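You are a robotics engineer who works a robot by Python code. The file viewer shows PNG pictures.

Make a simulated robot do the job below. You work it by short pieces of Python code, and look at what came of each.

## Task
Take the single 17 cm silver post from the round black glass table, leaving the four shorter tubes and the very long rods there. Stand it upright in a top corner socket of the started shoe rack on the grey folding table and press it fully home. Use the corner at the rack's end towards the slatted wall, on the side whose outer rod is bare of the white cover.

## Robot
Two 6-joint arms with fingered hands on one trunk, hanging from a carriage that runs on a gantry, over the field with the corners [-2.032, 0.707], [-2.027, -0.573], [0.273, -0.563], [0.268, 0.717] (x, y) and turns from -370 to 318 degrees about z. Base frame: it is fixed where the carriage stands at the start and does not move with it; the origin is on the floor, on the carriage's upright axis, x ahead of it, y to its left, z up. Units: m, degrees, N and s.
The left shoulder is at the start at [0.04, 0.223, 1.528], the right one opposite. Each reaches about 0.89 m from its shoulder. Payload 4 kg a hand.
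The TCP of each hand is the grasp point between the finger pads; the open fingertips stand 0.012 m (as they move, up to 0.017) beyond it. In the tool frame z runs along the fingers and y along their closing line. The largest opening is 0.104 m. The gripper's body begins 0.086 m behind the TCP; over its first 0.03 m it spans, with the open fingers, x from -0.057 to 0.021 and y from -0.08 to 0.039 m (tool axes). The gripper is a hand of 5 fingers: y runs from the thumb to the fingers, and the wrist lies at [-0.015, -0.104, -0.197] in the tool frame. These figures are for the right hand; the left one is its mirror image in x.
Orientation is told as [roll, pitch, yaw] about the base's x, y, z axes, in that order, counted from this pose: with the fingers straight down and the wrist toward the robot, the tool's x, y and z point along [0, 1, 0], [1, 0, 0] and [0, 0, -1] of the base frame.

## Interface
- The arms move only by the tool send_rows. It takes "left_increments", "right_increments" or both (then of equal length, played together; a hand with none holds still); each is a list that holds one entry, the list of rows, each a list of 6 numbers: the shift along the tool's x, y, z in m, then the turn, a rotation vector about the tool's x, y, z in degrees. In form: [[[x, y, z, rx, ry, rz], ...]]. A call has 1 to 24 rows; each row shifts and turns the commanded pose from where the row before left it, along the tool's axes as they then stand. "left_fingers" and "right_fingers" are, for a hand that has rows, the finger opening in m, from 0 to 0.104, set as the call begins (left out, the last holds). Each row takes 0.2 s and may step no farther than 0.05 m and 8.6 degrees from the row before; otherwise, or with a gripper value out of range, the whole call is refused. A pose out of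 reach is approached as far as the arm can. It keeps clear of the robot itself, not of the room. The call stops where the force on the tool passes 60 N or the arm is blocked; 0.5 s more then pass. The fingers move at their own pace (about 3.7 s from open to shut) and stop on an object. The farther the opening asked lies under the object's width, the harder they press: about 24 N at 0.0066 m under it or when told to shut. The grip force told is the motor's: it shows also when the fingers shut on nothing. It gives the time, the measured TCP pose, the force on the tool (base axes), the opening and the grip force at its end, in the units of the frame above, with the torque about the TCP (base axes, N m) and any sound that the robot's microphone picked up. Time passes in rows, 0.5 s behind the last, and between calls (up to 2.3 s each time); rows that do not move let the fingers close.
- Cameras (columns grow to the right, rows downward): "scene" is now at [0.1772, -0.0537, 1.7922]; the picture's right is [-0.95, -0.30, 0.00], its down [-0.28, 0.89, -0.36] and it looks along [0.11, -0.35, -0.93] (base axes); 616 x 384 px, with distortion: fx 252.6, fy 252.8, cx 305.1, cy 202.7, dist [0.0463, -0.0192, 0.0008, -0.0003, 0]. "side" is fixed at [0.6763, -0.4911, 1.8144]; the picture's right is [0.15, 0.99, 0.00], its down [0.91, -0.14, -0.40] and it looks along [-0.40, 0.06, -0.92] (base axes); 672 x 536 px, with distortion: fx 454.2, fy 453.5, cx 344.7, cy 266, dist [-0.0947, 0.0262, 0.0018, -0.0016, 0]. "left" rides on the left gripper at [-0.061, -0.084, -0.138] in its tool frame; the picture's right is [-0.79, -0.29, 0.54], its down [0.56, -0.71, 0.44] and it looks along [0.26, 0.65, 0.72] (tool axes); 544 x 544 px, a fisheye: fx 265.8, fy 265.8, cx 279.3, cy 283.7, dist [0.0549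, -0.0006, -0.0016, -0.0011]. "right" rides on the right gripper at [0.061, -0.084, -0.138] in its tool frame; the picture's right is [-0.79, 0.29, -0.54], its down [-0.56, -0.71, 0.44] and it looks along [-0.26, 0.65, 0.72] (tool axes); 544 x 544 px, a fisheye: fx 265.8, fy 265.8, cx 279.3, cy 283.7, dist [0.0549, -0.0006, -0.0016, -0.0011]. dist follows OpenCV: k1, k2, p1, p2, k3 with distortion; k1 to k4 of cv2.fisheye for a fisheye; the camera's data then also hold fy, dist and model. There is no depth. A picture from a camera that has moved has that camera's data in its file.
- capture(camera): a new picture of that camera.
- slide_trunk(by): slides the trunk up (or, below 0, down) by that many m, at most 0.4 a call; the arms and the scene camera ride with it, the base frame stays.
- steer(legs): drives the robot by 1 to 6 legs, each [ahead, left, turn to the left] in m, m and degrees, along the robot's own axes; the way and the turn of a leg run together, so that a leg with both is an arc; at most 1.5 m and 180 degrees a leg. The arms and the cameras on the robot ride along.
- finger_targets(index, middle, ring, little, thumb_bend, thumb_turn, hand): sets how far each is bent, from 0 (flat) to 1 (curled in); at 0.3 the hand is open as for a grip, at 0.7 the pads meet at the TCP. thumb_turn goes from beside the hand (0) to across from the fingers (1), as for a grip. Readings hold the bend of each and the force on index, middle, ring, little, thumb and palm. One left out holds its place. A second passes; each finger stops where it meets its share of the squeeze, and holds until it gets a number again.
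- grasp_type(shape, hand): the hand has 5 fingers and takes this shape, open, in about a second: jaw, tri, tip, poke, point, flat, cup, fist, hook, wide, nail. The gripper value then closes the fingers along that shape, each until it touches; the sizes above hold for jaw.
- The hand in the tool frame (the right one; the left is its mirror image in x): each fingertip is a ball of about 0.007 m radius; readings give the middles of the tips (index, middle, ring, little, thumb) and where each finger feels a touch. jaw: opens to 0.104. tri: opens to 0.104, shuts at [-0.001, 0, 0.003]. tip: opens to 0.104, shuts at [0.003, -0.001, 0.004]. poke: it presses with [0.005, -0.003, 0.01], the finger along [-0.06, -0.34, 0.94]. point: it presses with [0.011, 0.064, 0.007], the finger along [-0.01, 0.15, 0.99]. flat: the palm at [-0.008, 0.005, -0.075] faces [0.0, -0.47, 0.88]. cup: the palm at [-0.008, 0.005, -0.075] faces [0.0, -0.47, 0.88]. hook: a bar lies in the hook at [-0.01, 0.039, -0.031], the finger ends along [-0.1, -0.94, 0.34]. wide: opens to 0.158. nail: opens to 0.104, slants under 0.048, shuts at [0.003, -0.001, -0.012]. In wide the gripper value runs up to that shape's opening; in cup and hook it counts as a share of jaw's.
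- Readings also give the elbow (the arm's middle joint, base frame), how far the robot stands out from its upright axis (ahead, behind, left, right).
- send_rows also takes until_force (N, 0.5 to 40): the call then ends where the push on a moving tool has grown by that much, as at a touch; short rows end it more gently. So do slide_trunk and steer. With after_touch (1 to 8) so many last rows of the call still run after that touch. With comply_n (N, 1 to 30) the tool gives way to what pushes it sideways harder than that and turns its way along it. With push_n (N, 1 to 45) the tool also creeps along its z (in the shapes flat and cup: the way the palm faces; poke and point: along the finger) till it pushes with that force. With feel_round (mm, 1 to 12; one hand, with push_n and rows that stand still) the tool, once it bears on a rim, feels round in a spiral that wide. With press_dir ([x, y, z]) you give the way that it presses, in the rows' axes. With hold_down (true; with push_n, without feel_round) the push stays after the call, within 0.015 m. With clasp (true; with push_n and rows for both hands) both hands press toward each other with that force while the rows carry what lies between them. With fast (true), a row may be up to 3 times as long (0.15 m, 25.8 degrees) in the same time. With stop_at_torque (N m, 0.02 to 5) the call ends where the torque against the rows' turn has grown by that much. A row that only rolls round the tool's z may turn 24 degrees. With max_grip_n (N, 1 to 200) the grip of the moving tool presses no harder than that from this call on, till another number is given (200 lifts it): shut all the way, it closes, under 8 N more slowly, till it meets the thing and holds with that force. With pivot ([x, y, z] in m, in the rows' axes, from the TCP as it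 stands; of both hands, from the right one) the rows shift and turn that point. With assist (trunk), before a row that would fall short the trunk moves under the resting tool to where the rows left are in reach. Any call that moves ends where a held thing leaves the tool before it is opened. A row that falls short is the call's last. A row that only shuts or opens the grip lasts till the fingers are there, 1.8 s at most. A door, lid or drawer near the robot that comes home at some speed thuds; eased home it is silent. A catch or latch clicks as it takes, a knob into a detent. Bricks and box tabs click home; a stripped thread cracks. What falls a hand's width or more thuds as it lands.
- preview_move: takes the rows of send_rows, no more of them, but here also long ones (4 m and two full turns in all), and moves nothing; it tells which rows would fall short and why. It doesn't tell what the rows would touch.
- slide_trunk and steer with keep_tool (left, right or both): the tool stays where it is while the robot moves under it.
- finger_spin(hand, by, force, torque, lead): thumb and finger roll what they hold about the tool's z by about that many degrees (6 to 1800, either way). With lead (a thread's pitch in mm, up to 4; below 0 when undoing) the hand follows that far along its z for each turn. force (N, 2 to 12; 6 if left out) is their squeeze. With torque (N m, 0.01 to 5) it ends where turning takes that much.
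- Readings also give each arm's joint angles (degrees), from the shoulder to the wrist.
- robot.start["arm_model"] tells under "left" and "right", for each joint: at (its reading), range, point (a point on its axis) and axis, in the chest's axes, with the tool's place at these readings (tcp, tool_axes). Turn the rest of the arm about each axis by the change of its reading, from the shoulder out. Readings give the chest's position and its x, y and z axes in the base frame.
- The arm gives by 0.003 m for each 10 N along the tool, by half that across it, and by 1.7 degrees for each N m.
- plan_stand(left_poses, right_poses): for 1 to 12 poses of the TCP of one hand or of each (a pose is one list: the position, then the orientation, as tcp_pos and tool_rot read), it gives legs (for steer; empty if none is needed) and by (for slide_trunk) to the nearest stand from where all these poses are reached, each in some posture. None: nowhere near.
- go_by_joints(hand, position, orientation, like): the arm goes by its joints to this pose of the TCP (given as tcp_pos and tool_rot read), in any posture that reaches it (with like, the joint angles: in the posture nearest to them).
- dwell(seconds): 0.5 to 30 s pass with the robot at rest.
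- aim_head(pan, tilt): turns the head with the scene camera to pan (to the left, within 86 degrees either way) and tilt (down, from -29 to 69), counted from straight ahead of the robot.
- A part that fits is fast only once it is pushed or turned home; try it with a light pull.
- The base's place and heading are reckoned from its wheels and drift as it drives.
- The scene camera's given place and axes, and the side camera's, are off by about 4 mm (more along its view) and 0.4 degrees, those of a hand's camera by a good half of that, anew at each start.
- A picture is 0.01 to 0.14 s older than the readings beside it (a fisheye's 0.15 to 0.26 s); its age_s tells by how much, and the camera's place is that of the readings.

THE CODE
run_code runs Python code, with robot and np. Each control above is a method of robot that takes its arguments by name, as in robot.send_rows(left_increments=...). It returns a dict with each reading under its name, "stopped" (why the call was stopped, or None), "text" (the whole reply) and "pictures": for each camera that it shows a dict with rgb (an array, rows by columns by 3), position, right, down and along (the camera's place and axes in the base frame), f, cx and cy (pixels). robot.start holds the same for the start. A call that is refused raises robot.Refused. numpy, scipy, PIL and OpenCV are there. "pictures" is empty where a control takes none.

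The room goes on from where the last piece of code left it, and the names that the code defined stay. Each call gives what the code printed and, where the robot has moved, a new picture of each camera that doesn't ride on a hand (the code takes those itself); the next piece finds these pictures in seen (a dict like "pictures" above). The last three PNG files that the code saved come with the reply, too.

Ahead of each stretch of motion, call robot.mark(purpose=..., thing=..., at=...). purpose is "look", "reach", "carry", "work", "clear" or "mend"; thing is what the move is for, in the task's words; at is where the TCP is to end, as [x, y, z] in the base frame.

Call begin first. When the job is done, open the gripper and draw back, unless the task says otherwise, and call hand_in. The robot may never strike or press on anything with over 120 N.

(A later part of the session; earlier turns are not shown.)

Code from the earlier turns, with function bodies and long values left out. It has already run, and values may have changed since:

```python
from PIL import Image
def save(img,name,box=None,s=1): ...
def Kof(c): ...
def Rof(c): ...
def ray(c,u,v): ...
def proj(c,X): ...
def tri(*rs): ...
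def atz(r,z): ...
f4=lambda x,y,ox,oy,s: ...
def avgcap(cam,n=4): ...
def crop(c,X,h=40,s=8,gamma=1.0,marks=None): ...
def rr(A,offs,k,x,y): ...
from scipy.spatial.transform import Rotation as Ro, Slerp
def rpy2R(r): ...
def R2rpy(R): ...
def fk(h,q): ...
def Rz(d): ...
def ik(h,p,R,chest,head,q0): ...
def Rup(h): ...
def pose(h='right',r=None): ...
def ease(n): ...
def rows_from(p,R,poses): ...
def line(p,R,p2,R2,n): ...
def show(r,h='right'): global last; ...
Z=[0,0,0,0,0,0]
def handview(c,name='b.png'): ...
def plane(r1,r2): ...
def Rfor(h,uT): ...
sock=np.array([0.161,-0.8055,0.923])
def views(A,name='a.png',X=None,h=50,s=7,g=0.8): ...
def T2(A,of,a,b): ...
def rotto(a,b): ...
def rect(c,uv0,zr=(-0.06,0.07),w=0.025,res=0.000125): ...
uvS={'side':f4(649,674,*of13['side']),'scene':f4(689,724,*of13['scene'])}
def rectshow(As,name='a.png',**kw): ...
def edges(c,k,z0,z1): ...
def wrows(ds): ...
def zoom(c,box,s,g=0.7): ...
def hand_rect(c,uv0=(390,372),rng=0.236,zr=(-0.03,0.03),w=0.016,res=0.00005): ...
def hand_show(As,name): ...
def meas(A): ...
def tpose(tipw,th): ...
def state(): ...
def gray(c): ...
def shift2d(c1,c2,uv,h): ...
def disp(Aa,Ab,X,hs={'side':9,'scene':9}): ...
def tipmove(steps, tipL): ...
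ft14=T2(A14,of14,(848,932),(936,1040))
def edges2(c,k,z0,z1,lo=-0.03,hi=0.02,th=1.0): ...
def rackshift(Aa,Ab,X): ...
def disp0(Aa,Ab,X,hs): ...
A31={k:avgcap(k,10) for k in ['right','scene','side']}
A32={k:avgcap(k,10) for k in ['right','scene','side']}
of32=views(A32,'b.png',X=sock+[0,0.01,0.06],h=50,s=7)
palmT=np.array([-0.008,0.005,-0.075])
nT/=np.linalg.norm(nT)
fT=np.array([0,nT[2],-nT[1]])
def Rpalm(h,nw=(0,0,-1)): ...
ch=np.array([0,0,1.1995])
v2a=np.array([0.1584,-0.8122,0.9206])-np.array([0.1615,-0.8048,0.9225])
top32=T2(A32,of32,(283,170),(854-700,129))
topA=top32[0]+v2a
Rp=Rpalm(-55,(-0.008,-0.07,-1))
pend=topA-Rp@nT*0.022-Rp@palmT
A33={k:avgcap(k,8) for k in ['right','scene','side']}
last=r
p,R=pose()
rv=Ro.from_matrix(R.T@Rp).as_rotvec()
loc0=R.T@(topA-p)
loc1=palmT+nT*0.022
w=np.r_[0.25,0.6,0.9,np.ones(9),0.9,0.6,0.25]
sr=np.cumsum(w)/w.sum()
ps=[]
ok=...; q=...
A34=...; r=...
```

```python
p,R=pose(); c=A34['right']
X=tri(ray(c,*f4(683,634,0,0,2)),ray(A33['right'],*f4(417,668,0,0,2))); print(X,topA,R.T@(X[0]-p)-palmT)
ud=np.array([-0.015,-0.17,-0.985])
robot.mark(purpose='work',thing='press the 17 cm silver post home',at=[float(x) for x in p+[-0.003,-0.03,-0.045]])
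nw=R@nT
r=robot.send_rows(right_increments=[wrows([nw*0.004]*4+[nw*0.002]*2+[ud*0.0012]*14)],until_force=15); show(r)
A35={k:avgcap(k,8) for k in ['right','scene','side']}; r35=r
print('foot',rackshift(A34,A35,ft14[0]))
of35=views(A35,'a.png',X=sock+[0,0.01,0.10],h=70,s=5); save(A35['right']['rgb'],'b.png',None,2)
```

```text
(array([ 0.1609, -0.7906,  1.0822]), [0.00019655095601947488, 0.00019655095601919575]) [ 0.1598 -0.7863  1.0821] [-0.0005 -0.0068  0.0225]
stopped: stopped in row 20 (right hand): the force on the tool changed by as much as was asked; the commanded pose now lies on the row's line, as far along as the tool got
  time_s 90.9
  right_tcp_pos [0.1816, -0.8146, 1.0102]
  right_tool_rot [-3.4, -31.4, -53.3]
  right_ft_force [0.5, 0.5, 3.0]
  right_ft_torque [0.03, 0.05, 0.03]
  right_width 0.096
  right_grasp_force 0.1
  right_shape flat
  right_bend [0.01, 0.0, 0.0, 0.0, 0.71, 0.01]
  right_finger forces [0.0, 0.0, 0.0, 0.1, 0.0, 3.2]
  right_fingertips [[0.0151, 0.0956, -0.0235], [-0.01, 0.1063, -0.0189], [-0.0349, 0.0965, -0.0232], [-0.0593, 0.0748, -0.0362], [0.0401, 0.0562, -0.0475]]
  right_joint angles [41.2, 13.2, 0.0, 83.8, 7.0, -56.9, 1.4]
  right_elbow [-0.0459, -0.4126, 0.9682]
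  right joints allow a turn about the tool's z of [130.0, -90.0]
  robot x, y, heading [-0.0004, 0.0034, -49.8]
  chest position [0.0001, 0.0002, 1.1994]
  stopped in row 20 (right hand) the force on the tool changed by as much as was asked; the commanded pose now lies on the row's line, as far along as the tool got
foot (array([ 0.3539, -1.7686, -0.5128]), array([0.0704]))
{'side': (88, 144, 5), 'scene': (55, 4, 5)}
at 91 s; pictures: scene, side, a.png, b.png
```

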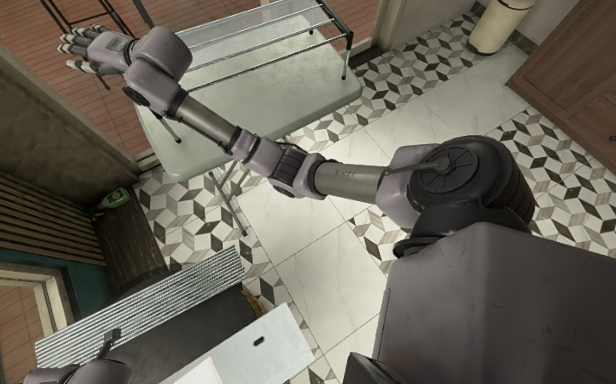

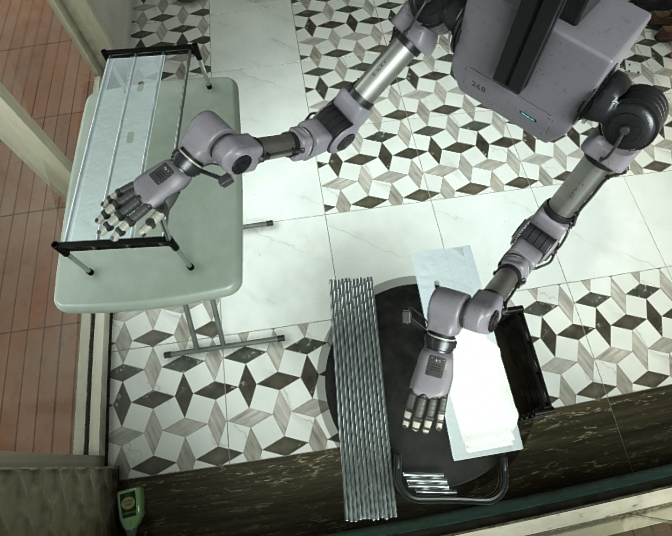

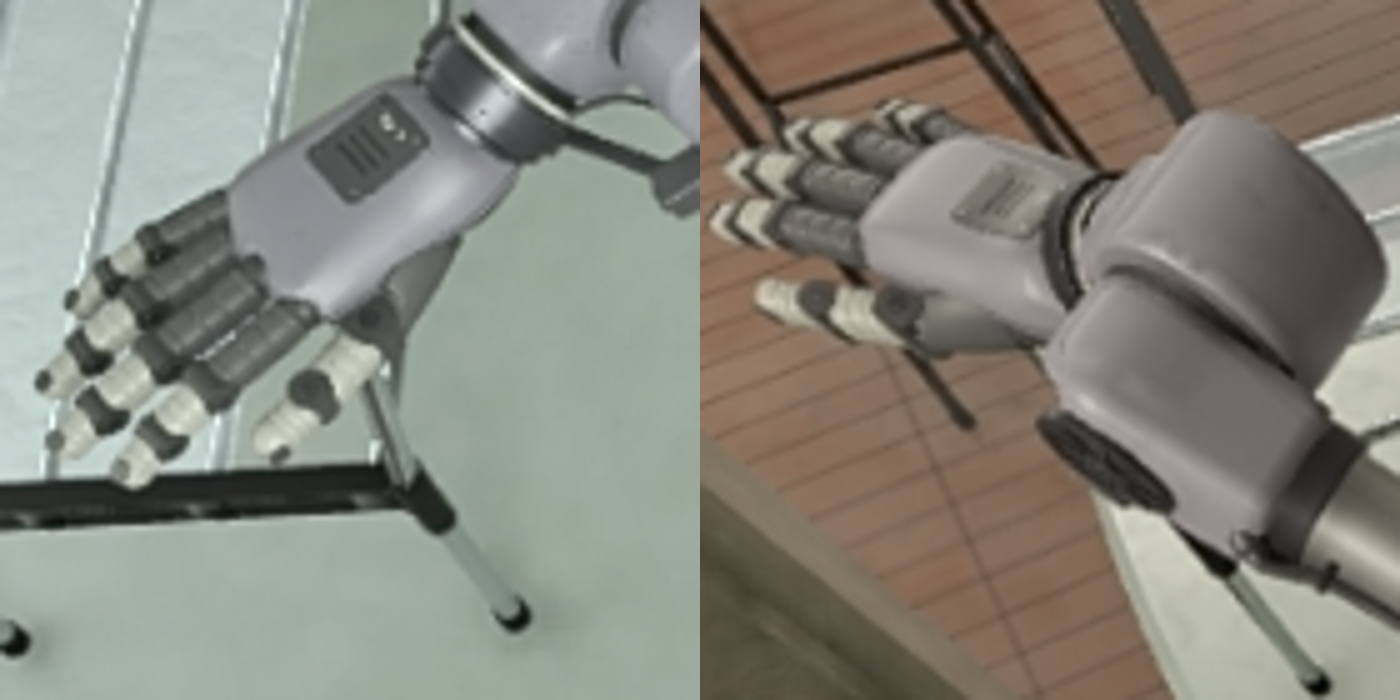

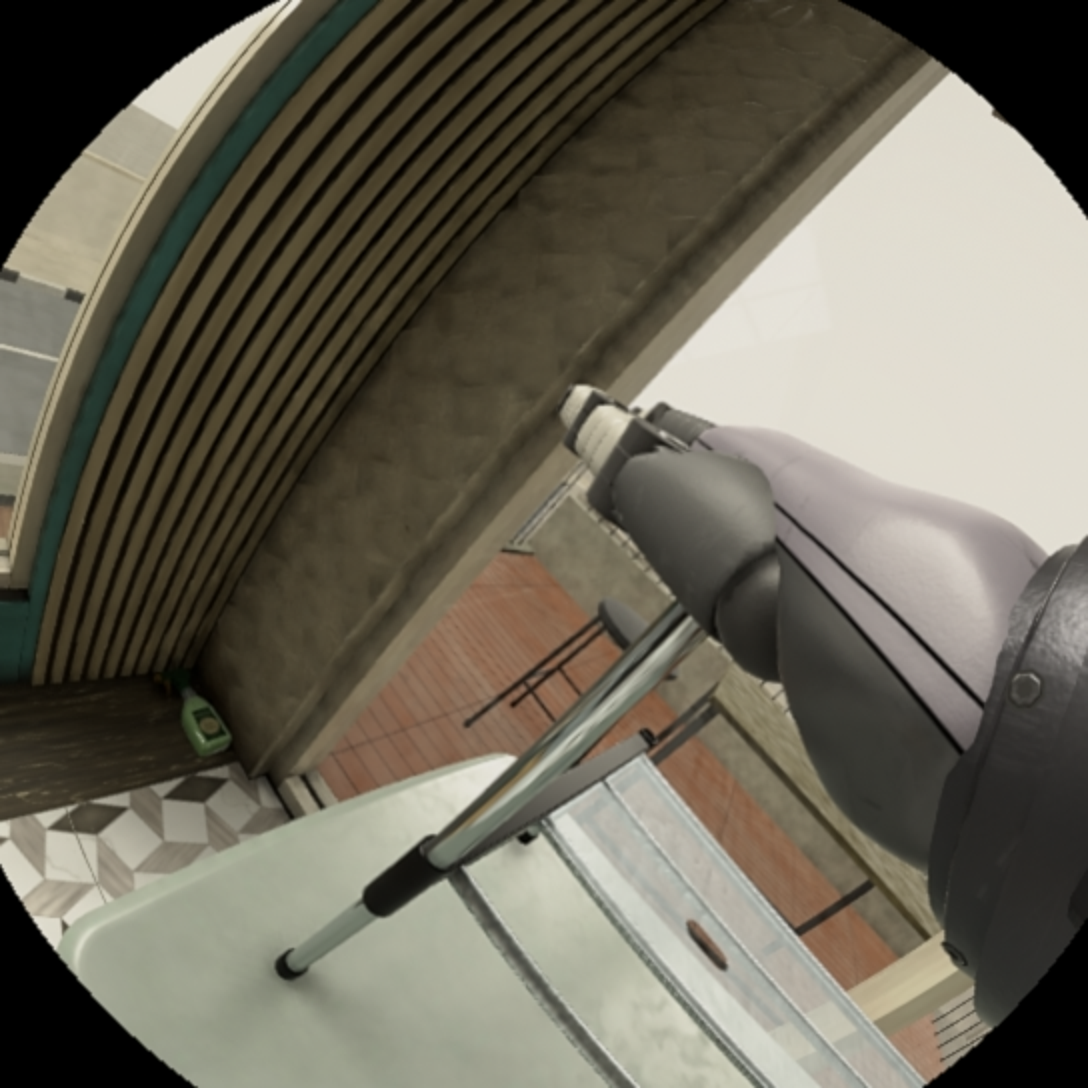

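```python
def sideshow(As,name='a.png',k='side'):
    out=[]
    for A in As:
        im,a,z,lat=rect(A[k],uvS[k],zr=(-0.2,0.19),res=0.0003,w=0.045); im=(255*(np.clip(im,0,255)/255)**0.8).astype(np.uint8).copy()
        for x in (-0.006,0,0.006): im[::8,np.argmin(abs(a-x))]=(255,0,0)
        for zz in np.arange(-0.19,0.19,0.01): im[np.argmin(abs(z-zz)),:(50 if abs(zz)<1e-6 else 12)]=(255,0,0)
        out.append(im)
    Image.fromarray(np.hstack(out)).save(name)
sideshow([A33,A34,A35])
for A in (A33,A34,A35):
    print([edges2(A['side'],'side',*zz,lo=-0.025,hi=0.02,th=1.5) for zz in [(-0.04,-0.03),(0.008,0.012),(0.048,0.052)]])
```

```text
[[(-10.62, -8.9), (5.63, 7.1)], [(-6.62, 5.4), (-3.5, -2.8), (-0.62, 4.9), (6.0, 2.5)], [(1.75, -4.2), (6.75, 7.1), (10.88, -2.8), (12.0, -2.8), (17.25, 4.2)]]
[[(-10.62, -9.1), (5.63, 7.2)], [(-6.62, 5.5), (-3.5, -2.8), (-0.5, 4.9), (6.0, 2.6)], [(1.88, -4.2), (6.88, 7.2), (11.88, -3.0), (17.25, 4.5)]]
[[(-12.37, -9.0), (3.88, 7.4)], [(-8.5, 5.9), (-5.25, -2.8), (-2.37, 5.1), (4.38, 2.5)], [(-2.62, -2.4), (1.13, -4.4), (4.75, 7.3), (7.88, -2.4), (11.38, -2.5), (14.75, 3.6)]]
at 91 s; pictures: a.png
```

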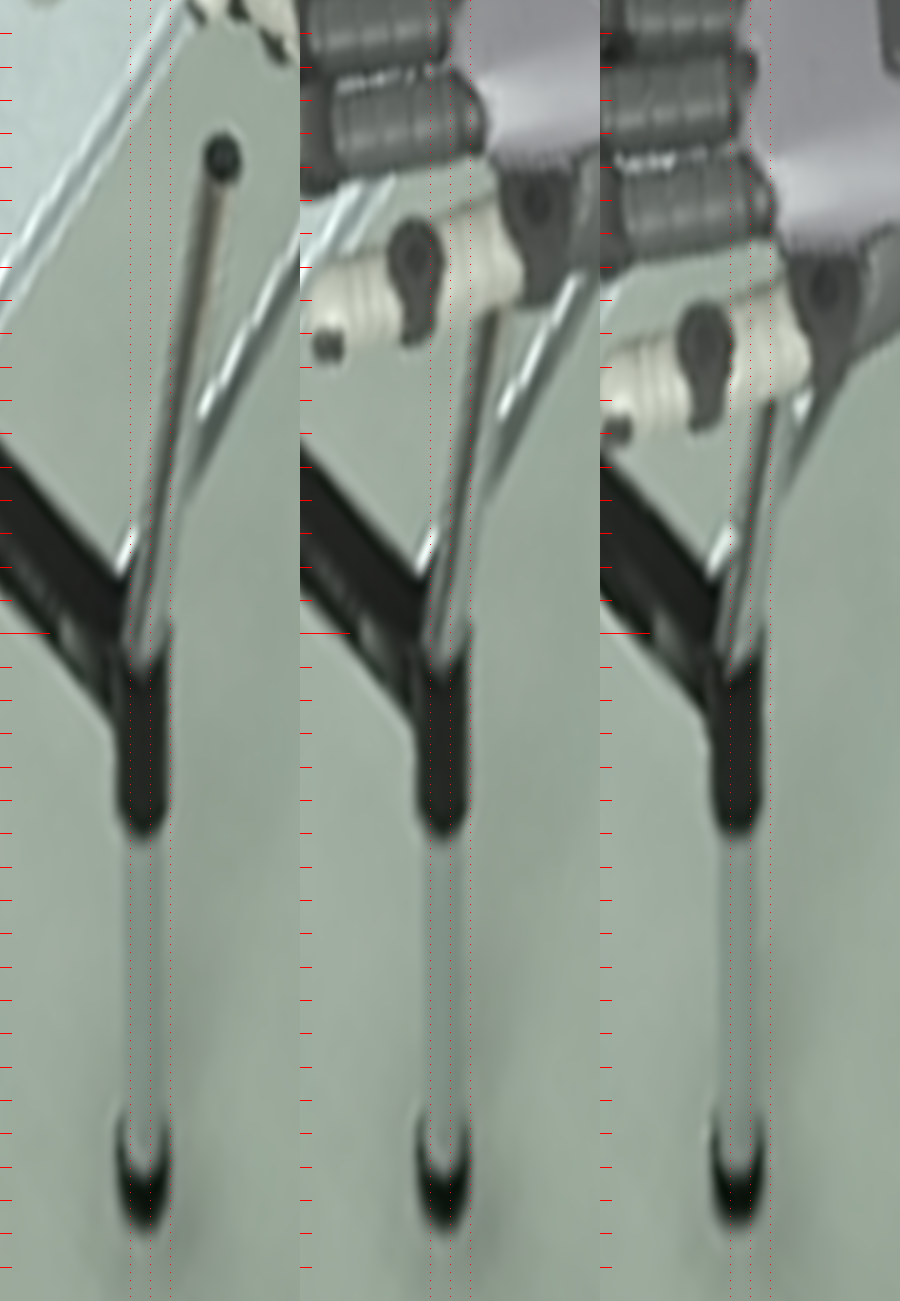

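```python
p,R=pose()
r=robot.send_rows(right_increments=[[Z]*7],push_n=28,press_dir=[float(x) for x in R.T@np.array([-0.012,-0.13,-0.99])],hold_down=True); show(r)
A36={k:avgcap(k,8) for k in ['right','scene','side']}; r36=r
print('foot',rackshift(A35,A36,ft14[0]))
sideshow([A33,A35,A36]); save(A36['right']['rgb'],'b.png',None,2)
for A in (A35,A36):
    print([edges2(A['side'],'side',*zz,lo=-0.025,hi=0.02,th=1.5) for zz in [(-0.04,-0.03),(0.008,0.012),(0.048,0.052)]])
```

```text
stopped: None
  time_s 92.5
  right_tcp_pos [0.1824, -0.8182, 1.0091]
  right_tool_rot [-3.8, -31.3, -53.2]
  right_ft_force [0.0, 4.2, 28.7]
  right_mean force [-0.23, 3.51, 20.07]
  right_still pressing with 28
  right_ft_torque [0.27, 0.52, -0.1]
  right_width 0.096
  right_grasp_force 0.0
  right_shape flat
  right_bend [0.01, 0.0, 0.0, 0.0, 0.71, 0.01]
  right_finger forces [0.0, 0.0, 0.0, 0.0, 0.1, 29.2]
  right_fingertips [[0.0151, 0.0956, -0.0235], [-0.01, 0.1063, -0.0189], [-0.0349, 0.0965, -0.0232], [-0.0593, 0.0748, -0.0362], [0.0401, 0.0562, -0.0475]]
  right_joint angles [41.2, 13.1, 0.0, 83.3, 6.6, -56.5, 1.3]
  right_elbow [-0.0459, -0.4126, 0.9682]
  right joints allow a turn about the tool's z of [120.0, -90.0]
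  robot x, y, heading [-0.0004, 0.0034, -49.8]
  chest position [0.0015, -0.0021, 1.1988]
foot (array([-1.0286, -1.9756, -4.3874]), array([0.4507]))
[[(-12.37, -9.0), (3.88, 7.4)], [(-8.5, 5.9), (-5.25, -2.8), (-2.37, 5.1), (4.38, 2.5)], [(-2.62, -2.4), (1.13, -4.4), (4.75, 7.3), (7.88, -2.4), (11.38, -2.5), (14.75, 3.6)]]
[[(-14.37, -8.9), (1.88, 8.3)], [(-10.5, 7.0), (-7.12, -4.2), (-4.12, 4.5), (1.63, 2.1)], [(-4.75, -3.0), (-1.0, -3.9), (2.0, 6.7), (5.13, -1.7), (8.88, -2.6), (12.38, 3.1)]]
at 92 s; pictures: scene, side, a.png, b.png
```

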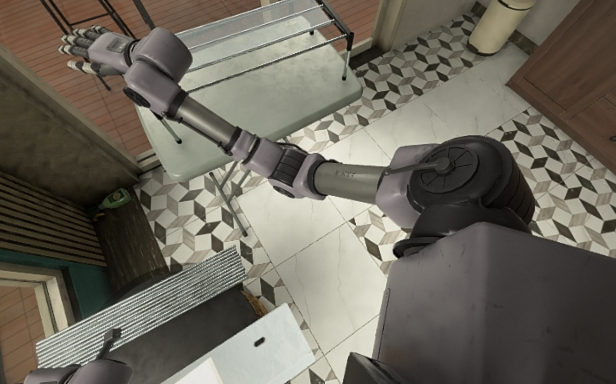

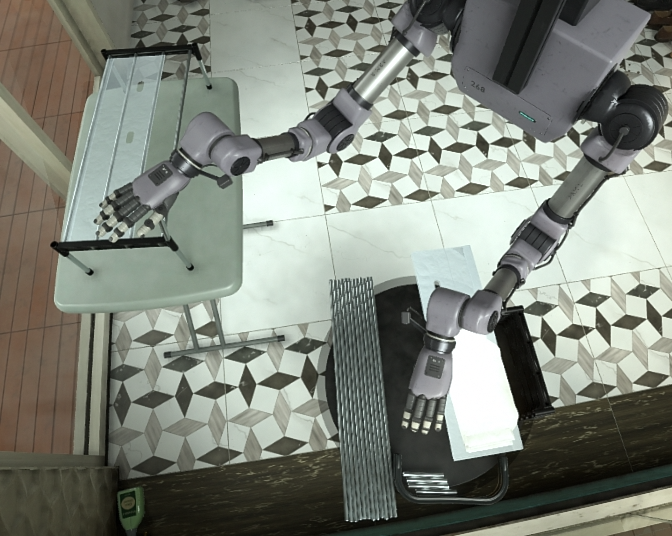

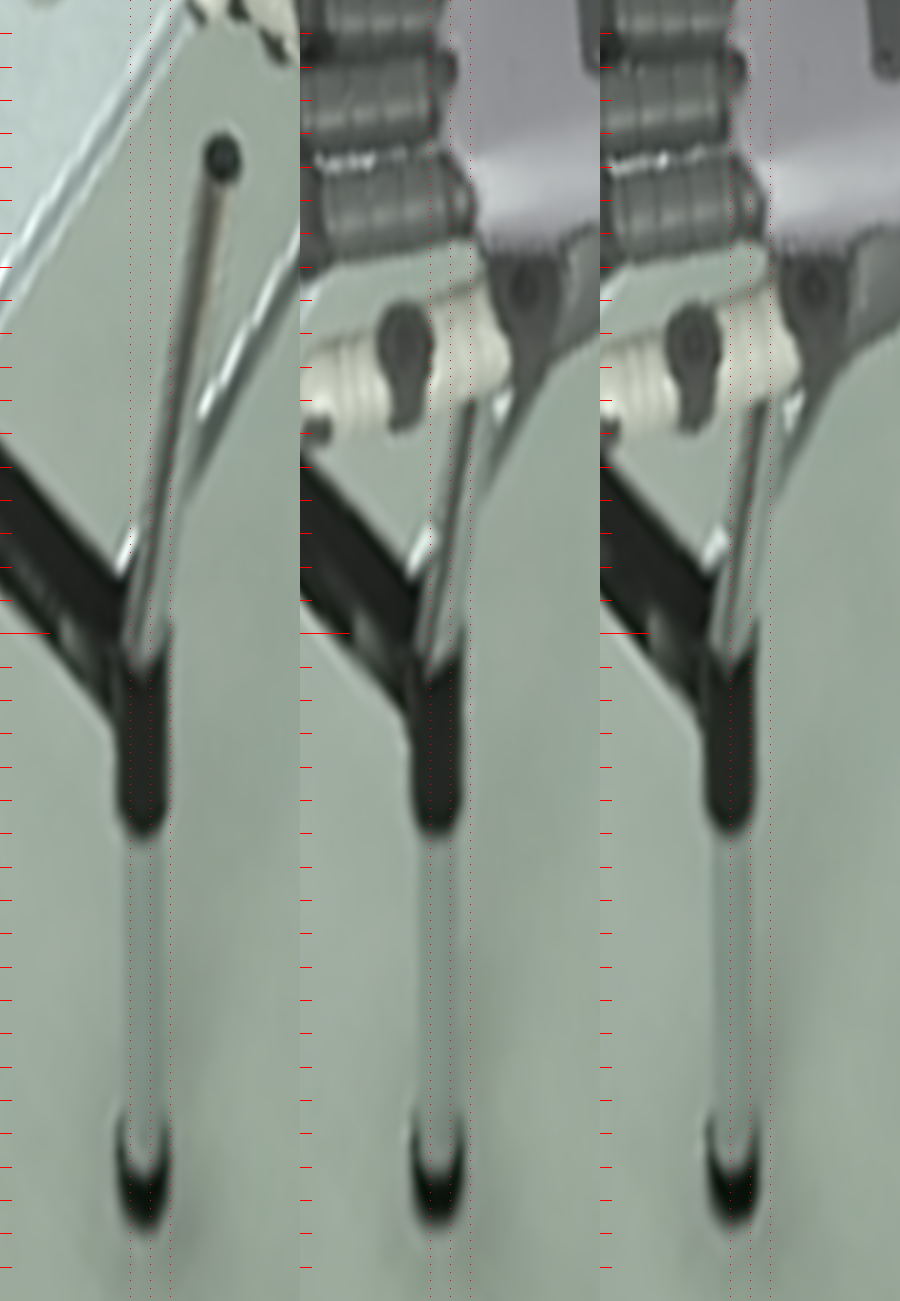

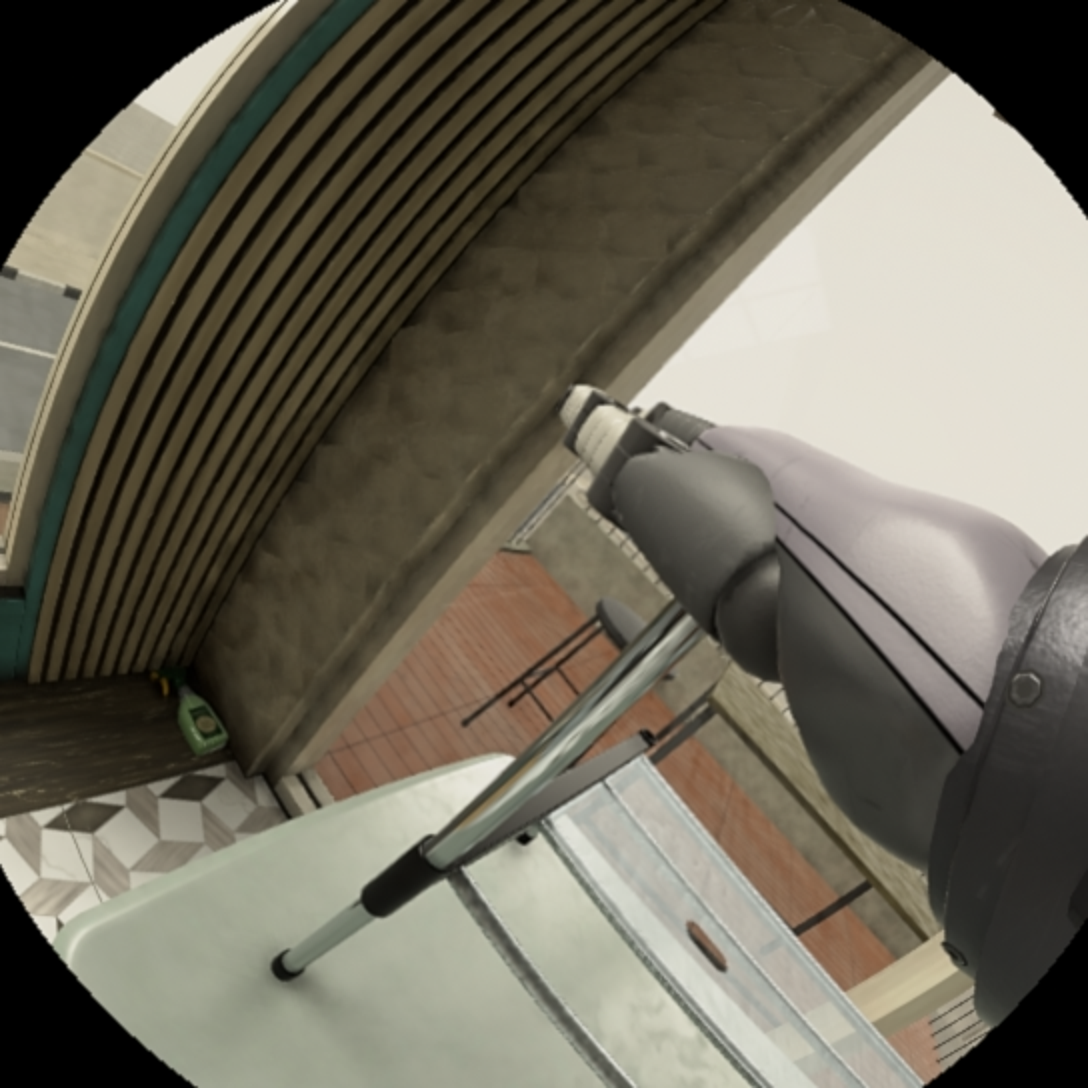

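```python
p,R=pose()
r=robot.send_rows(right_increments=[wrows([[-0.0001,-0.0012,0]]*7)],push_n=28,press_dir=[float(x) for x in R.T@np.array([-0.012,-0.13,-0.99])],hold_down=True); show(r)
A37={k:avgcap(k,8) for k in ['right','scene','side']}; r37=r
sideshow([A33,A36,A37]); save(A37['right']['rgb'],'b.png',None,2)
for A in (A36,A37):
    print([edges2(A['side'],'side',*zz,lo=-0.03,hi=0.02,th=1.5) for zz in [(-0.04,-0.03),(0.008,0.012),(0.048,0.052)]])
```

```text
stopped: None
  time_s 94.2
  right_tcp_pos [0.1823, -0.8264, 1.0108]
  right_tool_rot [-3.8, -31.2, -53.3]
  right_ft_force [1.1, 4.0, 29.1]
  right_still pressing with 28
  right_ft_torque [0.32, 0.53, -0.16]
  right_width 0.096
  right_grasp_force 0.1
  right_shape flat
  right_bend [0.0, 0.0, 0.0, 0.0, 0.71, 0.01]
  right_finger forces [0.0, 0.0, 0.2, 0.1, 0.1, 28.6]
  right_fingertips [[0.0151, 0.0956, -0.0235], [-0.01, 0.1063, -0.0189], [-0.0349, 0.0965, -0.0232], [-0.0593, 0.0748, -0.0362], [0.0401, 0.0562, -0.0475]]
  right_joint angles [42.4, 13.6, 0.0, 81.2, 7.4, -55.8, 0.8]
  right_elbow [-0.0453, -0.4146, 0.9724]
  right joints allow a turn about the tool's z of [120.0, -90.0]
  robot x, y, heading [-0.0004, 0.0034, -49.8]
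  chest position [0.0015, -0.002, 1.1987]
[[(-14.37, -8.9), (1.88, 8.3)], [(-10.5, 7.0), (-7.12, -4.2), (-4.12, 4.5), (1.63, 2.1)], [(-4.75, -3.0), (-1.0, -3.9), (2.0, 6.7), (5.13, -1.7), (8.88, -2.6), (12.38, 3.1)]]
[[(-16.25, -9.3), (0.13, 7.9)], [(-12.87, 7.6), (-9.62, -5.0), (-6.5, 4.9), (0.5, 2.6)], [(-6.12, -5.7), (-1.75, 4.4), (4.0, -4.2), (11.63, 3.1)]]
at 94 s; pictures: scene, side, a.png, b.png
```

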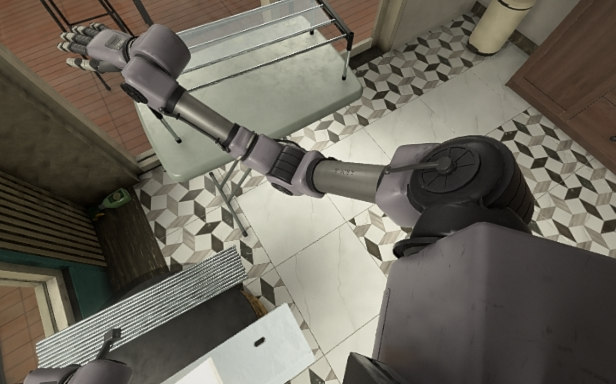

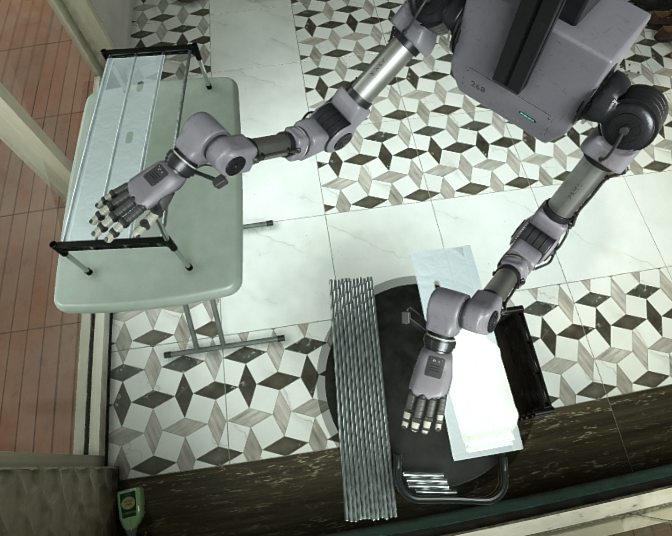

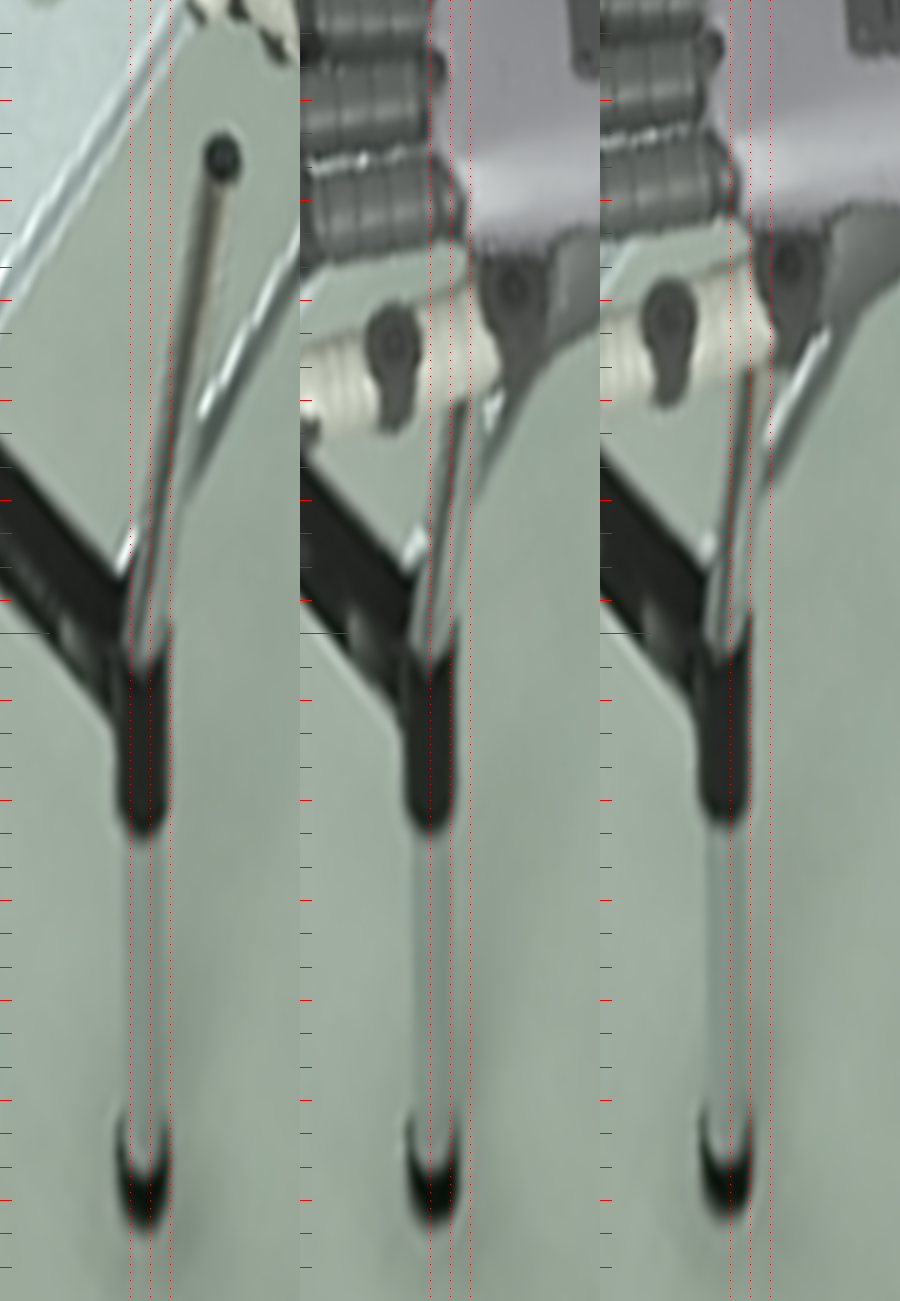

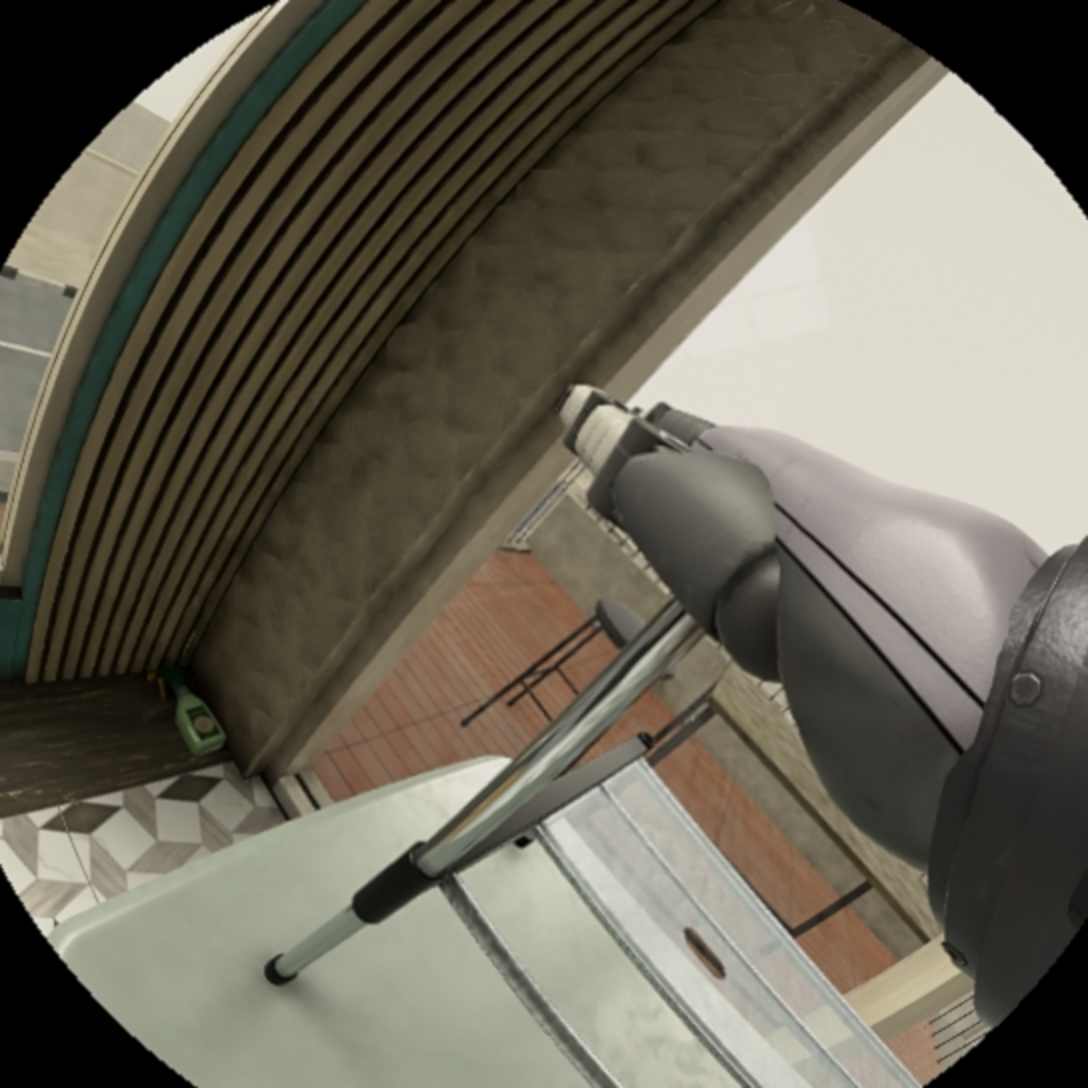

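```python
p,R=pose()
ds=np.diff(np.r_[0,ease(9)])
r=robot.send_rows(right_increments=[wrows([np.array([-0.0027,-0.021,0.0012])*s for s in ds])+[Z]*3],push_n=28,press_dir=[float(x) for x in R.T@np.array([0,-0.02,-1.0])],hold_down=True); show(r)
A38={k:avgcap(k,8) for k in ['right','scene','side']}; r38=r
sideshow([A33,A37,A38]); save(A38['right']['rgb'],'b.png',None,2)
for A in (A37,A38):
    print([edges2(A['side'],'side',*zz,lo=-0.03,hi=0.02,th=1.5) for zz in [(-0.04,-0.03),(0.008,0.012),(0.048,0.052)]])
```

```text
stopped: None
  time_s 96.8
  right_tcp_pos [0.1796, -0.8496, 0.9909]
  right_tool_rot [-3.3, -31.0, -53.4]
  right_ft_force [-0.2, 1.4, 26.2]
  right_mean force [0.89, 1.6, 23.92]
  right_still pressing with 28
  right_ft_torque [0.56, 0.41, -0.06]
  right_width 0.096
  right_grasp_force 0.2
  right_shape flat
  right_bend [0.0, 0.0, 0.0, 0.0, 0.71, 0.01]
  right_finger forces [0.0, 0.0, 0.1, 0.0, 0.1, 26.8]
  right_fingertips [[0.0151, 0.0956, -0.0235], [-0.01, 0.1063, -0.0189], [-0.0349, 0.0965, -0.0232], [-0.0593, 0.0748, -0.0362], [0.0401, 0.0562, -0.0475]]
  right_joint angles [44.0, 14.7, 0.0, 74.2, 9.7, -50.7, -0.8]
  right_elbow [-0.0476, -0.4231, 0.9817]
  right joints allow a turn about the tool's z of [110.0, -70.0]
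  robot x, y, heading [-0.0004, 0.0034, -49.8]
  chest position [0.0015, -0.0024, 1.1988]
[[(-16.25, -9.3), (0.13, 7.9)], [(-12.87, 7.6), (-9.62, -5.0), (-6.5, 4.9), (0.5, 2.6)], [(-6.12, -5.7), (-1.75, 4.4), (4.0, -4.2), (11.63, 3.1)]]
[[(-16.25, -9.3), (0.0, 7.8)], [(-29.25, -1.6), (-14.75, 6.8), (-11.62, -4.0), (-7.62, 4.7), (-3.12, -4.8), (0.0, 5.2)], [(-12.87, -5.4), (-7.75, 5.4), (-1.87, 3.7), (1.88, -7.4), (9.75, 4.6)]]
at 97 s; pictures: scene, side, a.png, b.png
```

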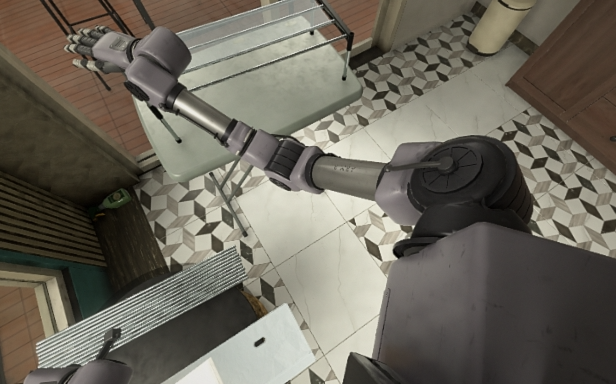

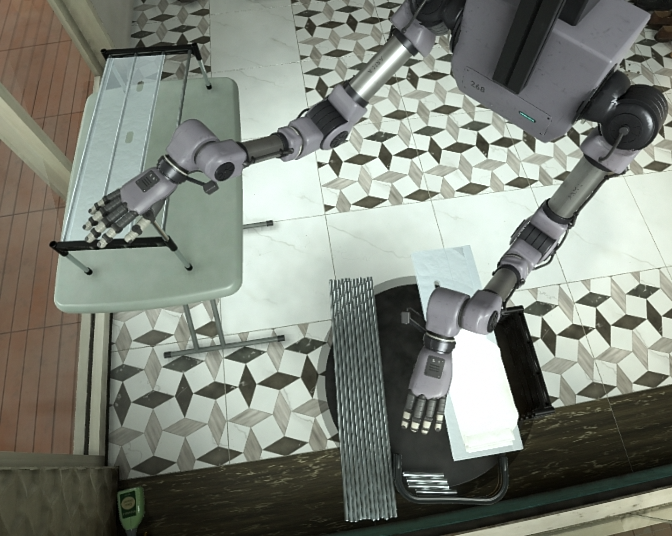

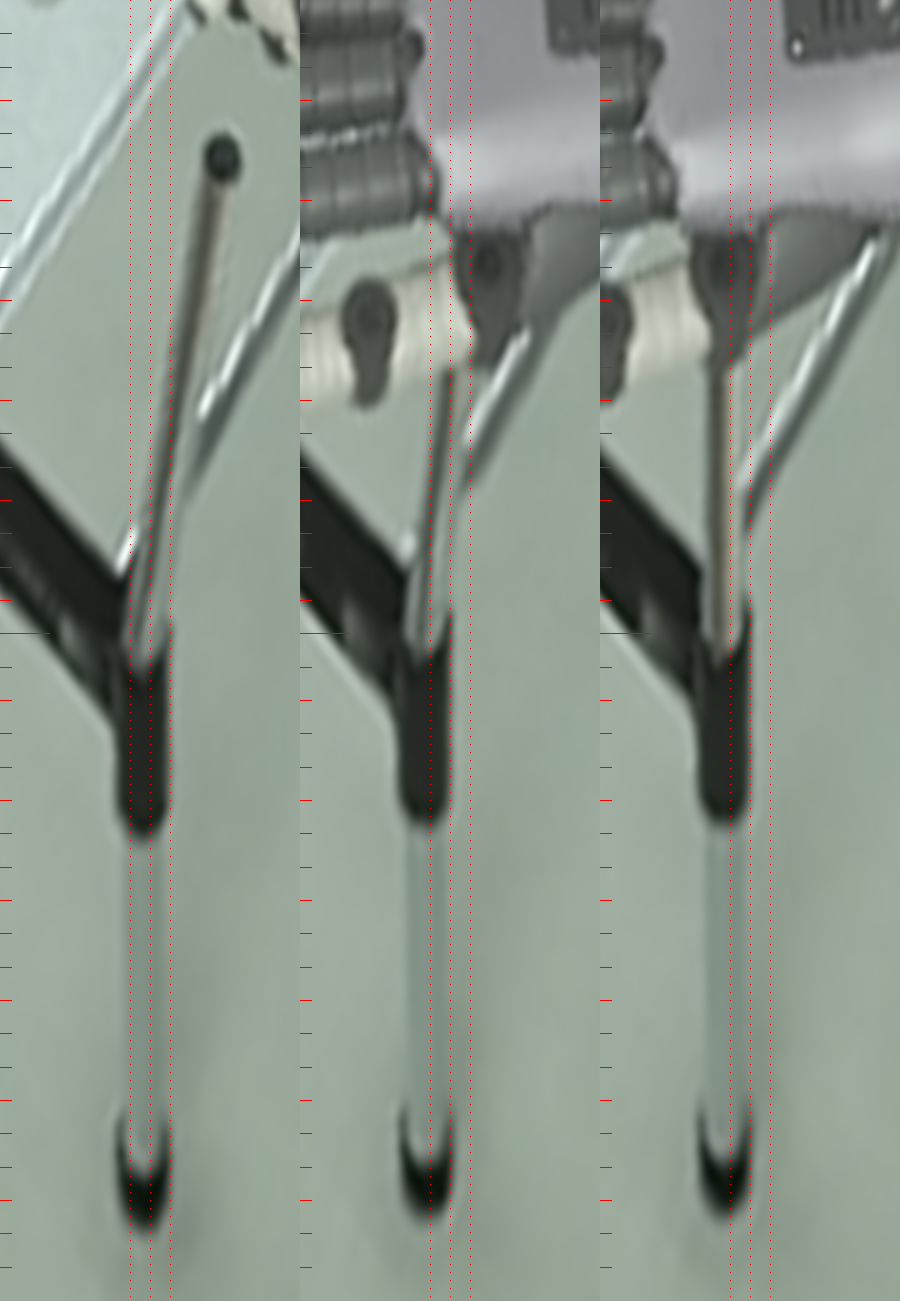

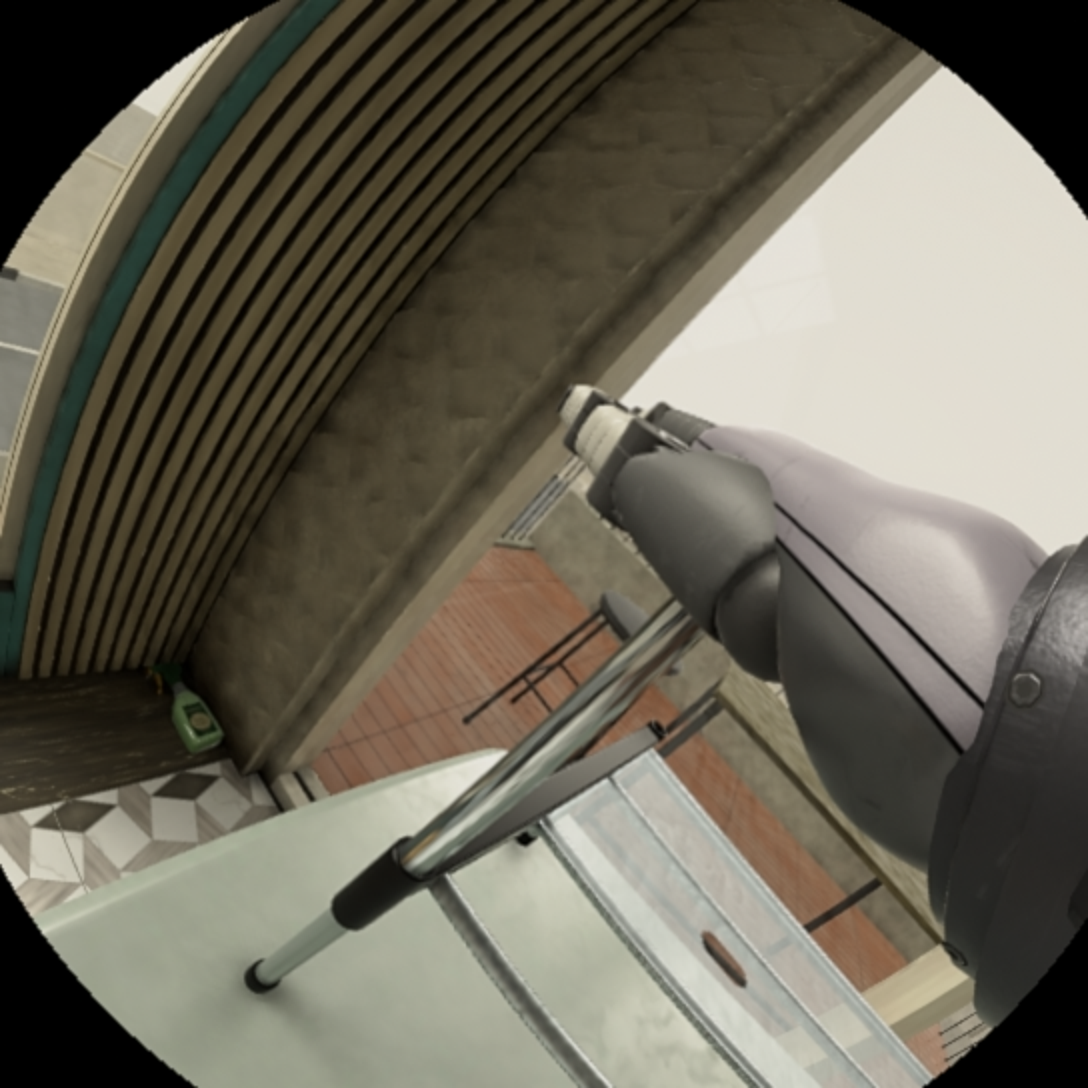

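```python
p,R=pose()
r=robot.send_rows(right_increments=[[Z]*7],push_n=38,press_dir=[float(x) for x in R.T@np.array([0,0.05,-1.0])],hold_down=True); show(r)
A39={k:avgcap(k,8) for k in ['right','scene','side']}; r39=r
sideshow([A38,A39])
print('socket shift in hand camera px',shift2d(A38['right'],A39['right'],(188,442),22))
print([edges2(A39['side'],'side',*zz,lo=-0.03,hi=0.02,th=1.5) for zz in [(-0.04,-0.03),(0.008,0.012),(0.048,0.052)]])
```

```text
stopped: None
  time_s 98.5
  right_tcp_pos [0.1798, -0.85, 0.9916]
  right_tool_rot [-3.2, -31.2, -53.5]
  right_ft_force [0.1, 1.7, 38.9]
  right_mean force [0.71, 2.08, 35.95]
  right_still pressing with 38
  right_ft_torque [0.85, 0.53, -0.03]
  right_width 0.096
  right_grasp_force 0.0
  right_shape flat
  right_bend [0.0, 0.0, 0.0, 0.0, 0.71, 0.01]
  right_finger forces [0.0, 0.0, 0.0, 0.1, 0.0, 38.9]
  right_fingertips [[0.0151, 0.0956, -0.0235], [-0.01, 0.1063, -0.0189], [-0.0349, 0.0965, -0.0232], [-0.0593, 0.0748, -0.0362], [0.0401, 0.0562, -0.0475]]
  right_joint angles [43.9, 14.7, 0.0, 74.3, 9.8, -50.6, -0.7]
  right_elbow [-0.0484, -0.4243, 0.9787]
  right joints allow a turn about the tool's z of [110.0, -70.0]
  robot x, y, heading [-0.0004, 0.0034, -49.8]
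  chest position [0.0005, -0.0036, 1.1992]
socket shift in hand camera px [-0.359  -0.0902]
[[(-17.12, -9.1), (-1.0, 8.2)], [(-15.12, 4.9), (-12.12, -3.2), (-8.75, 4.6), (-4.12, -3.2), (-0.75, 4.1)], [(-14.12, -5.1), (-8.87, 4.8), (-4.62, -1.7), (-2.37, 5.3), (2.25, -7.8), (9.5, 3.5)]]
at 99 s; pictures: scene, side, a.png
```

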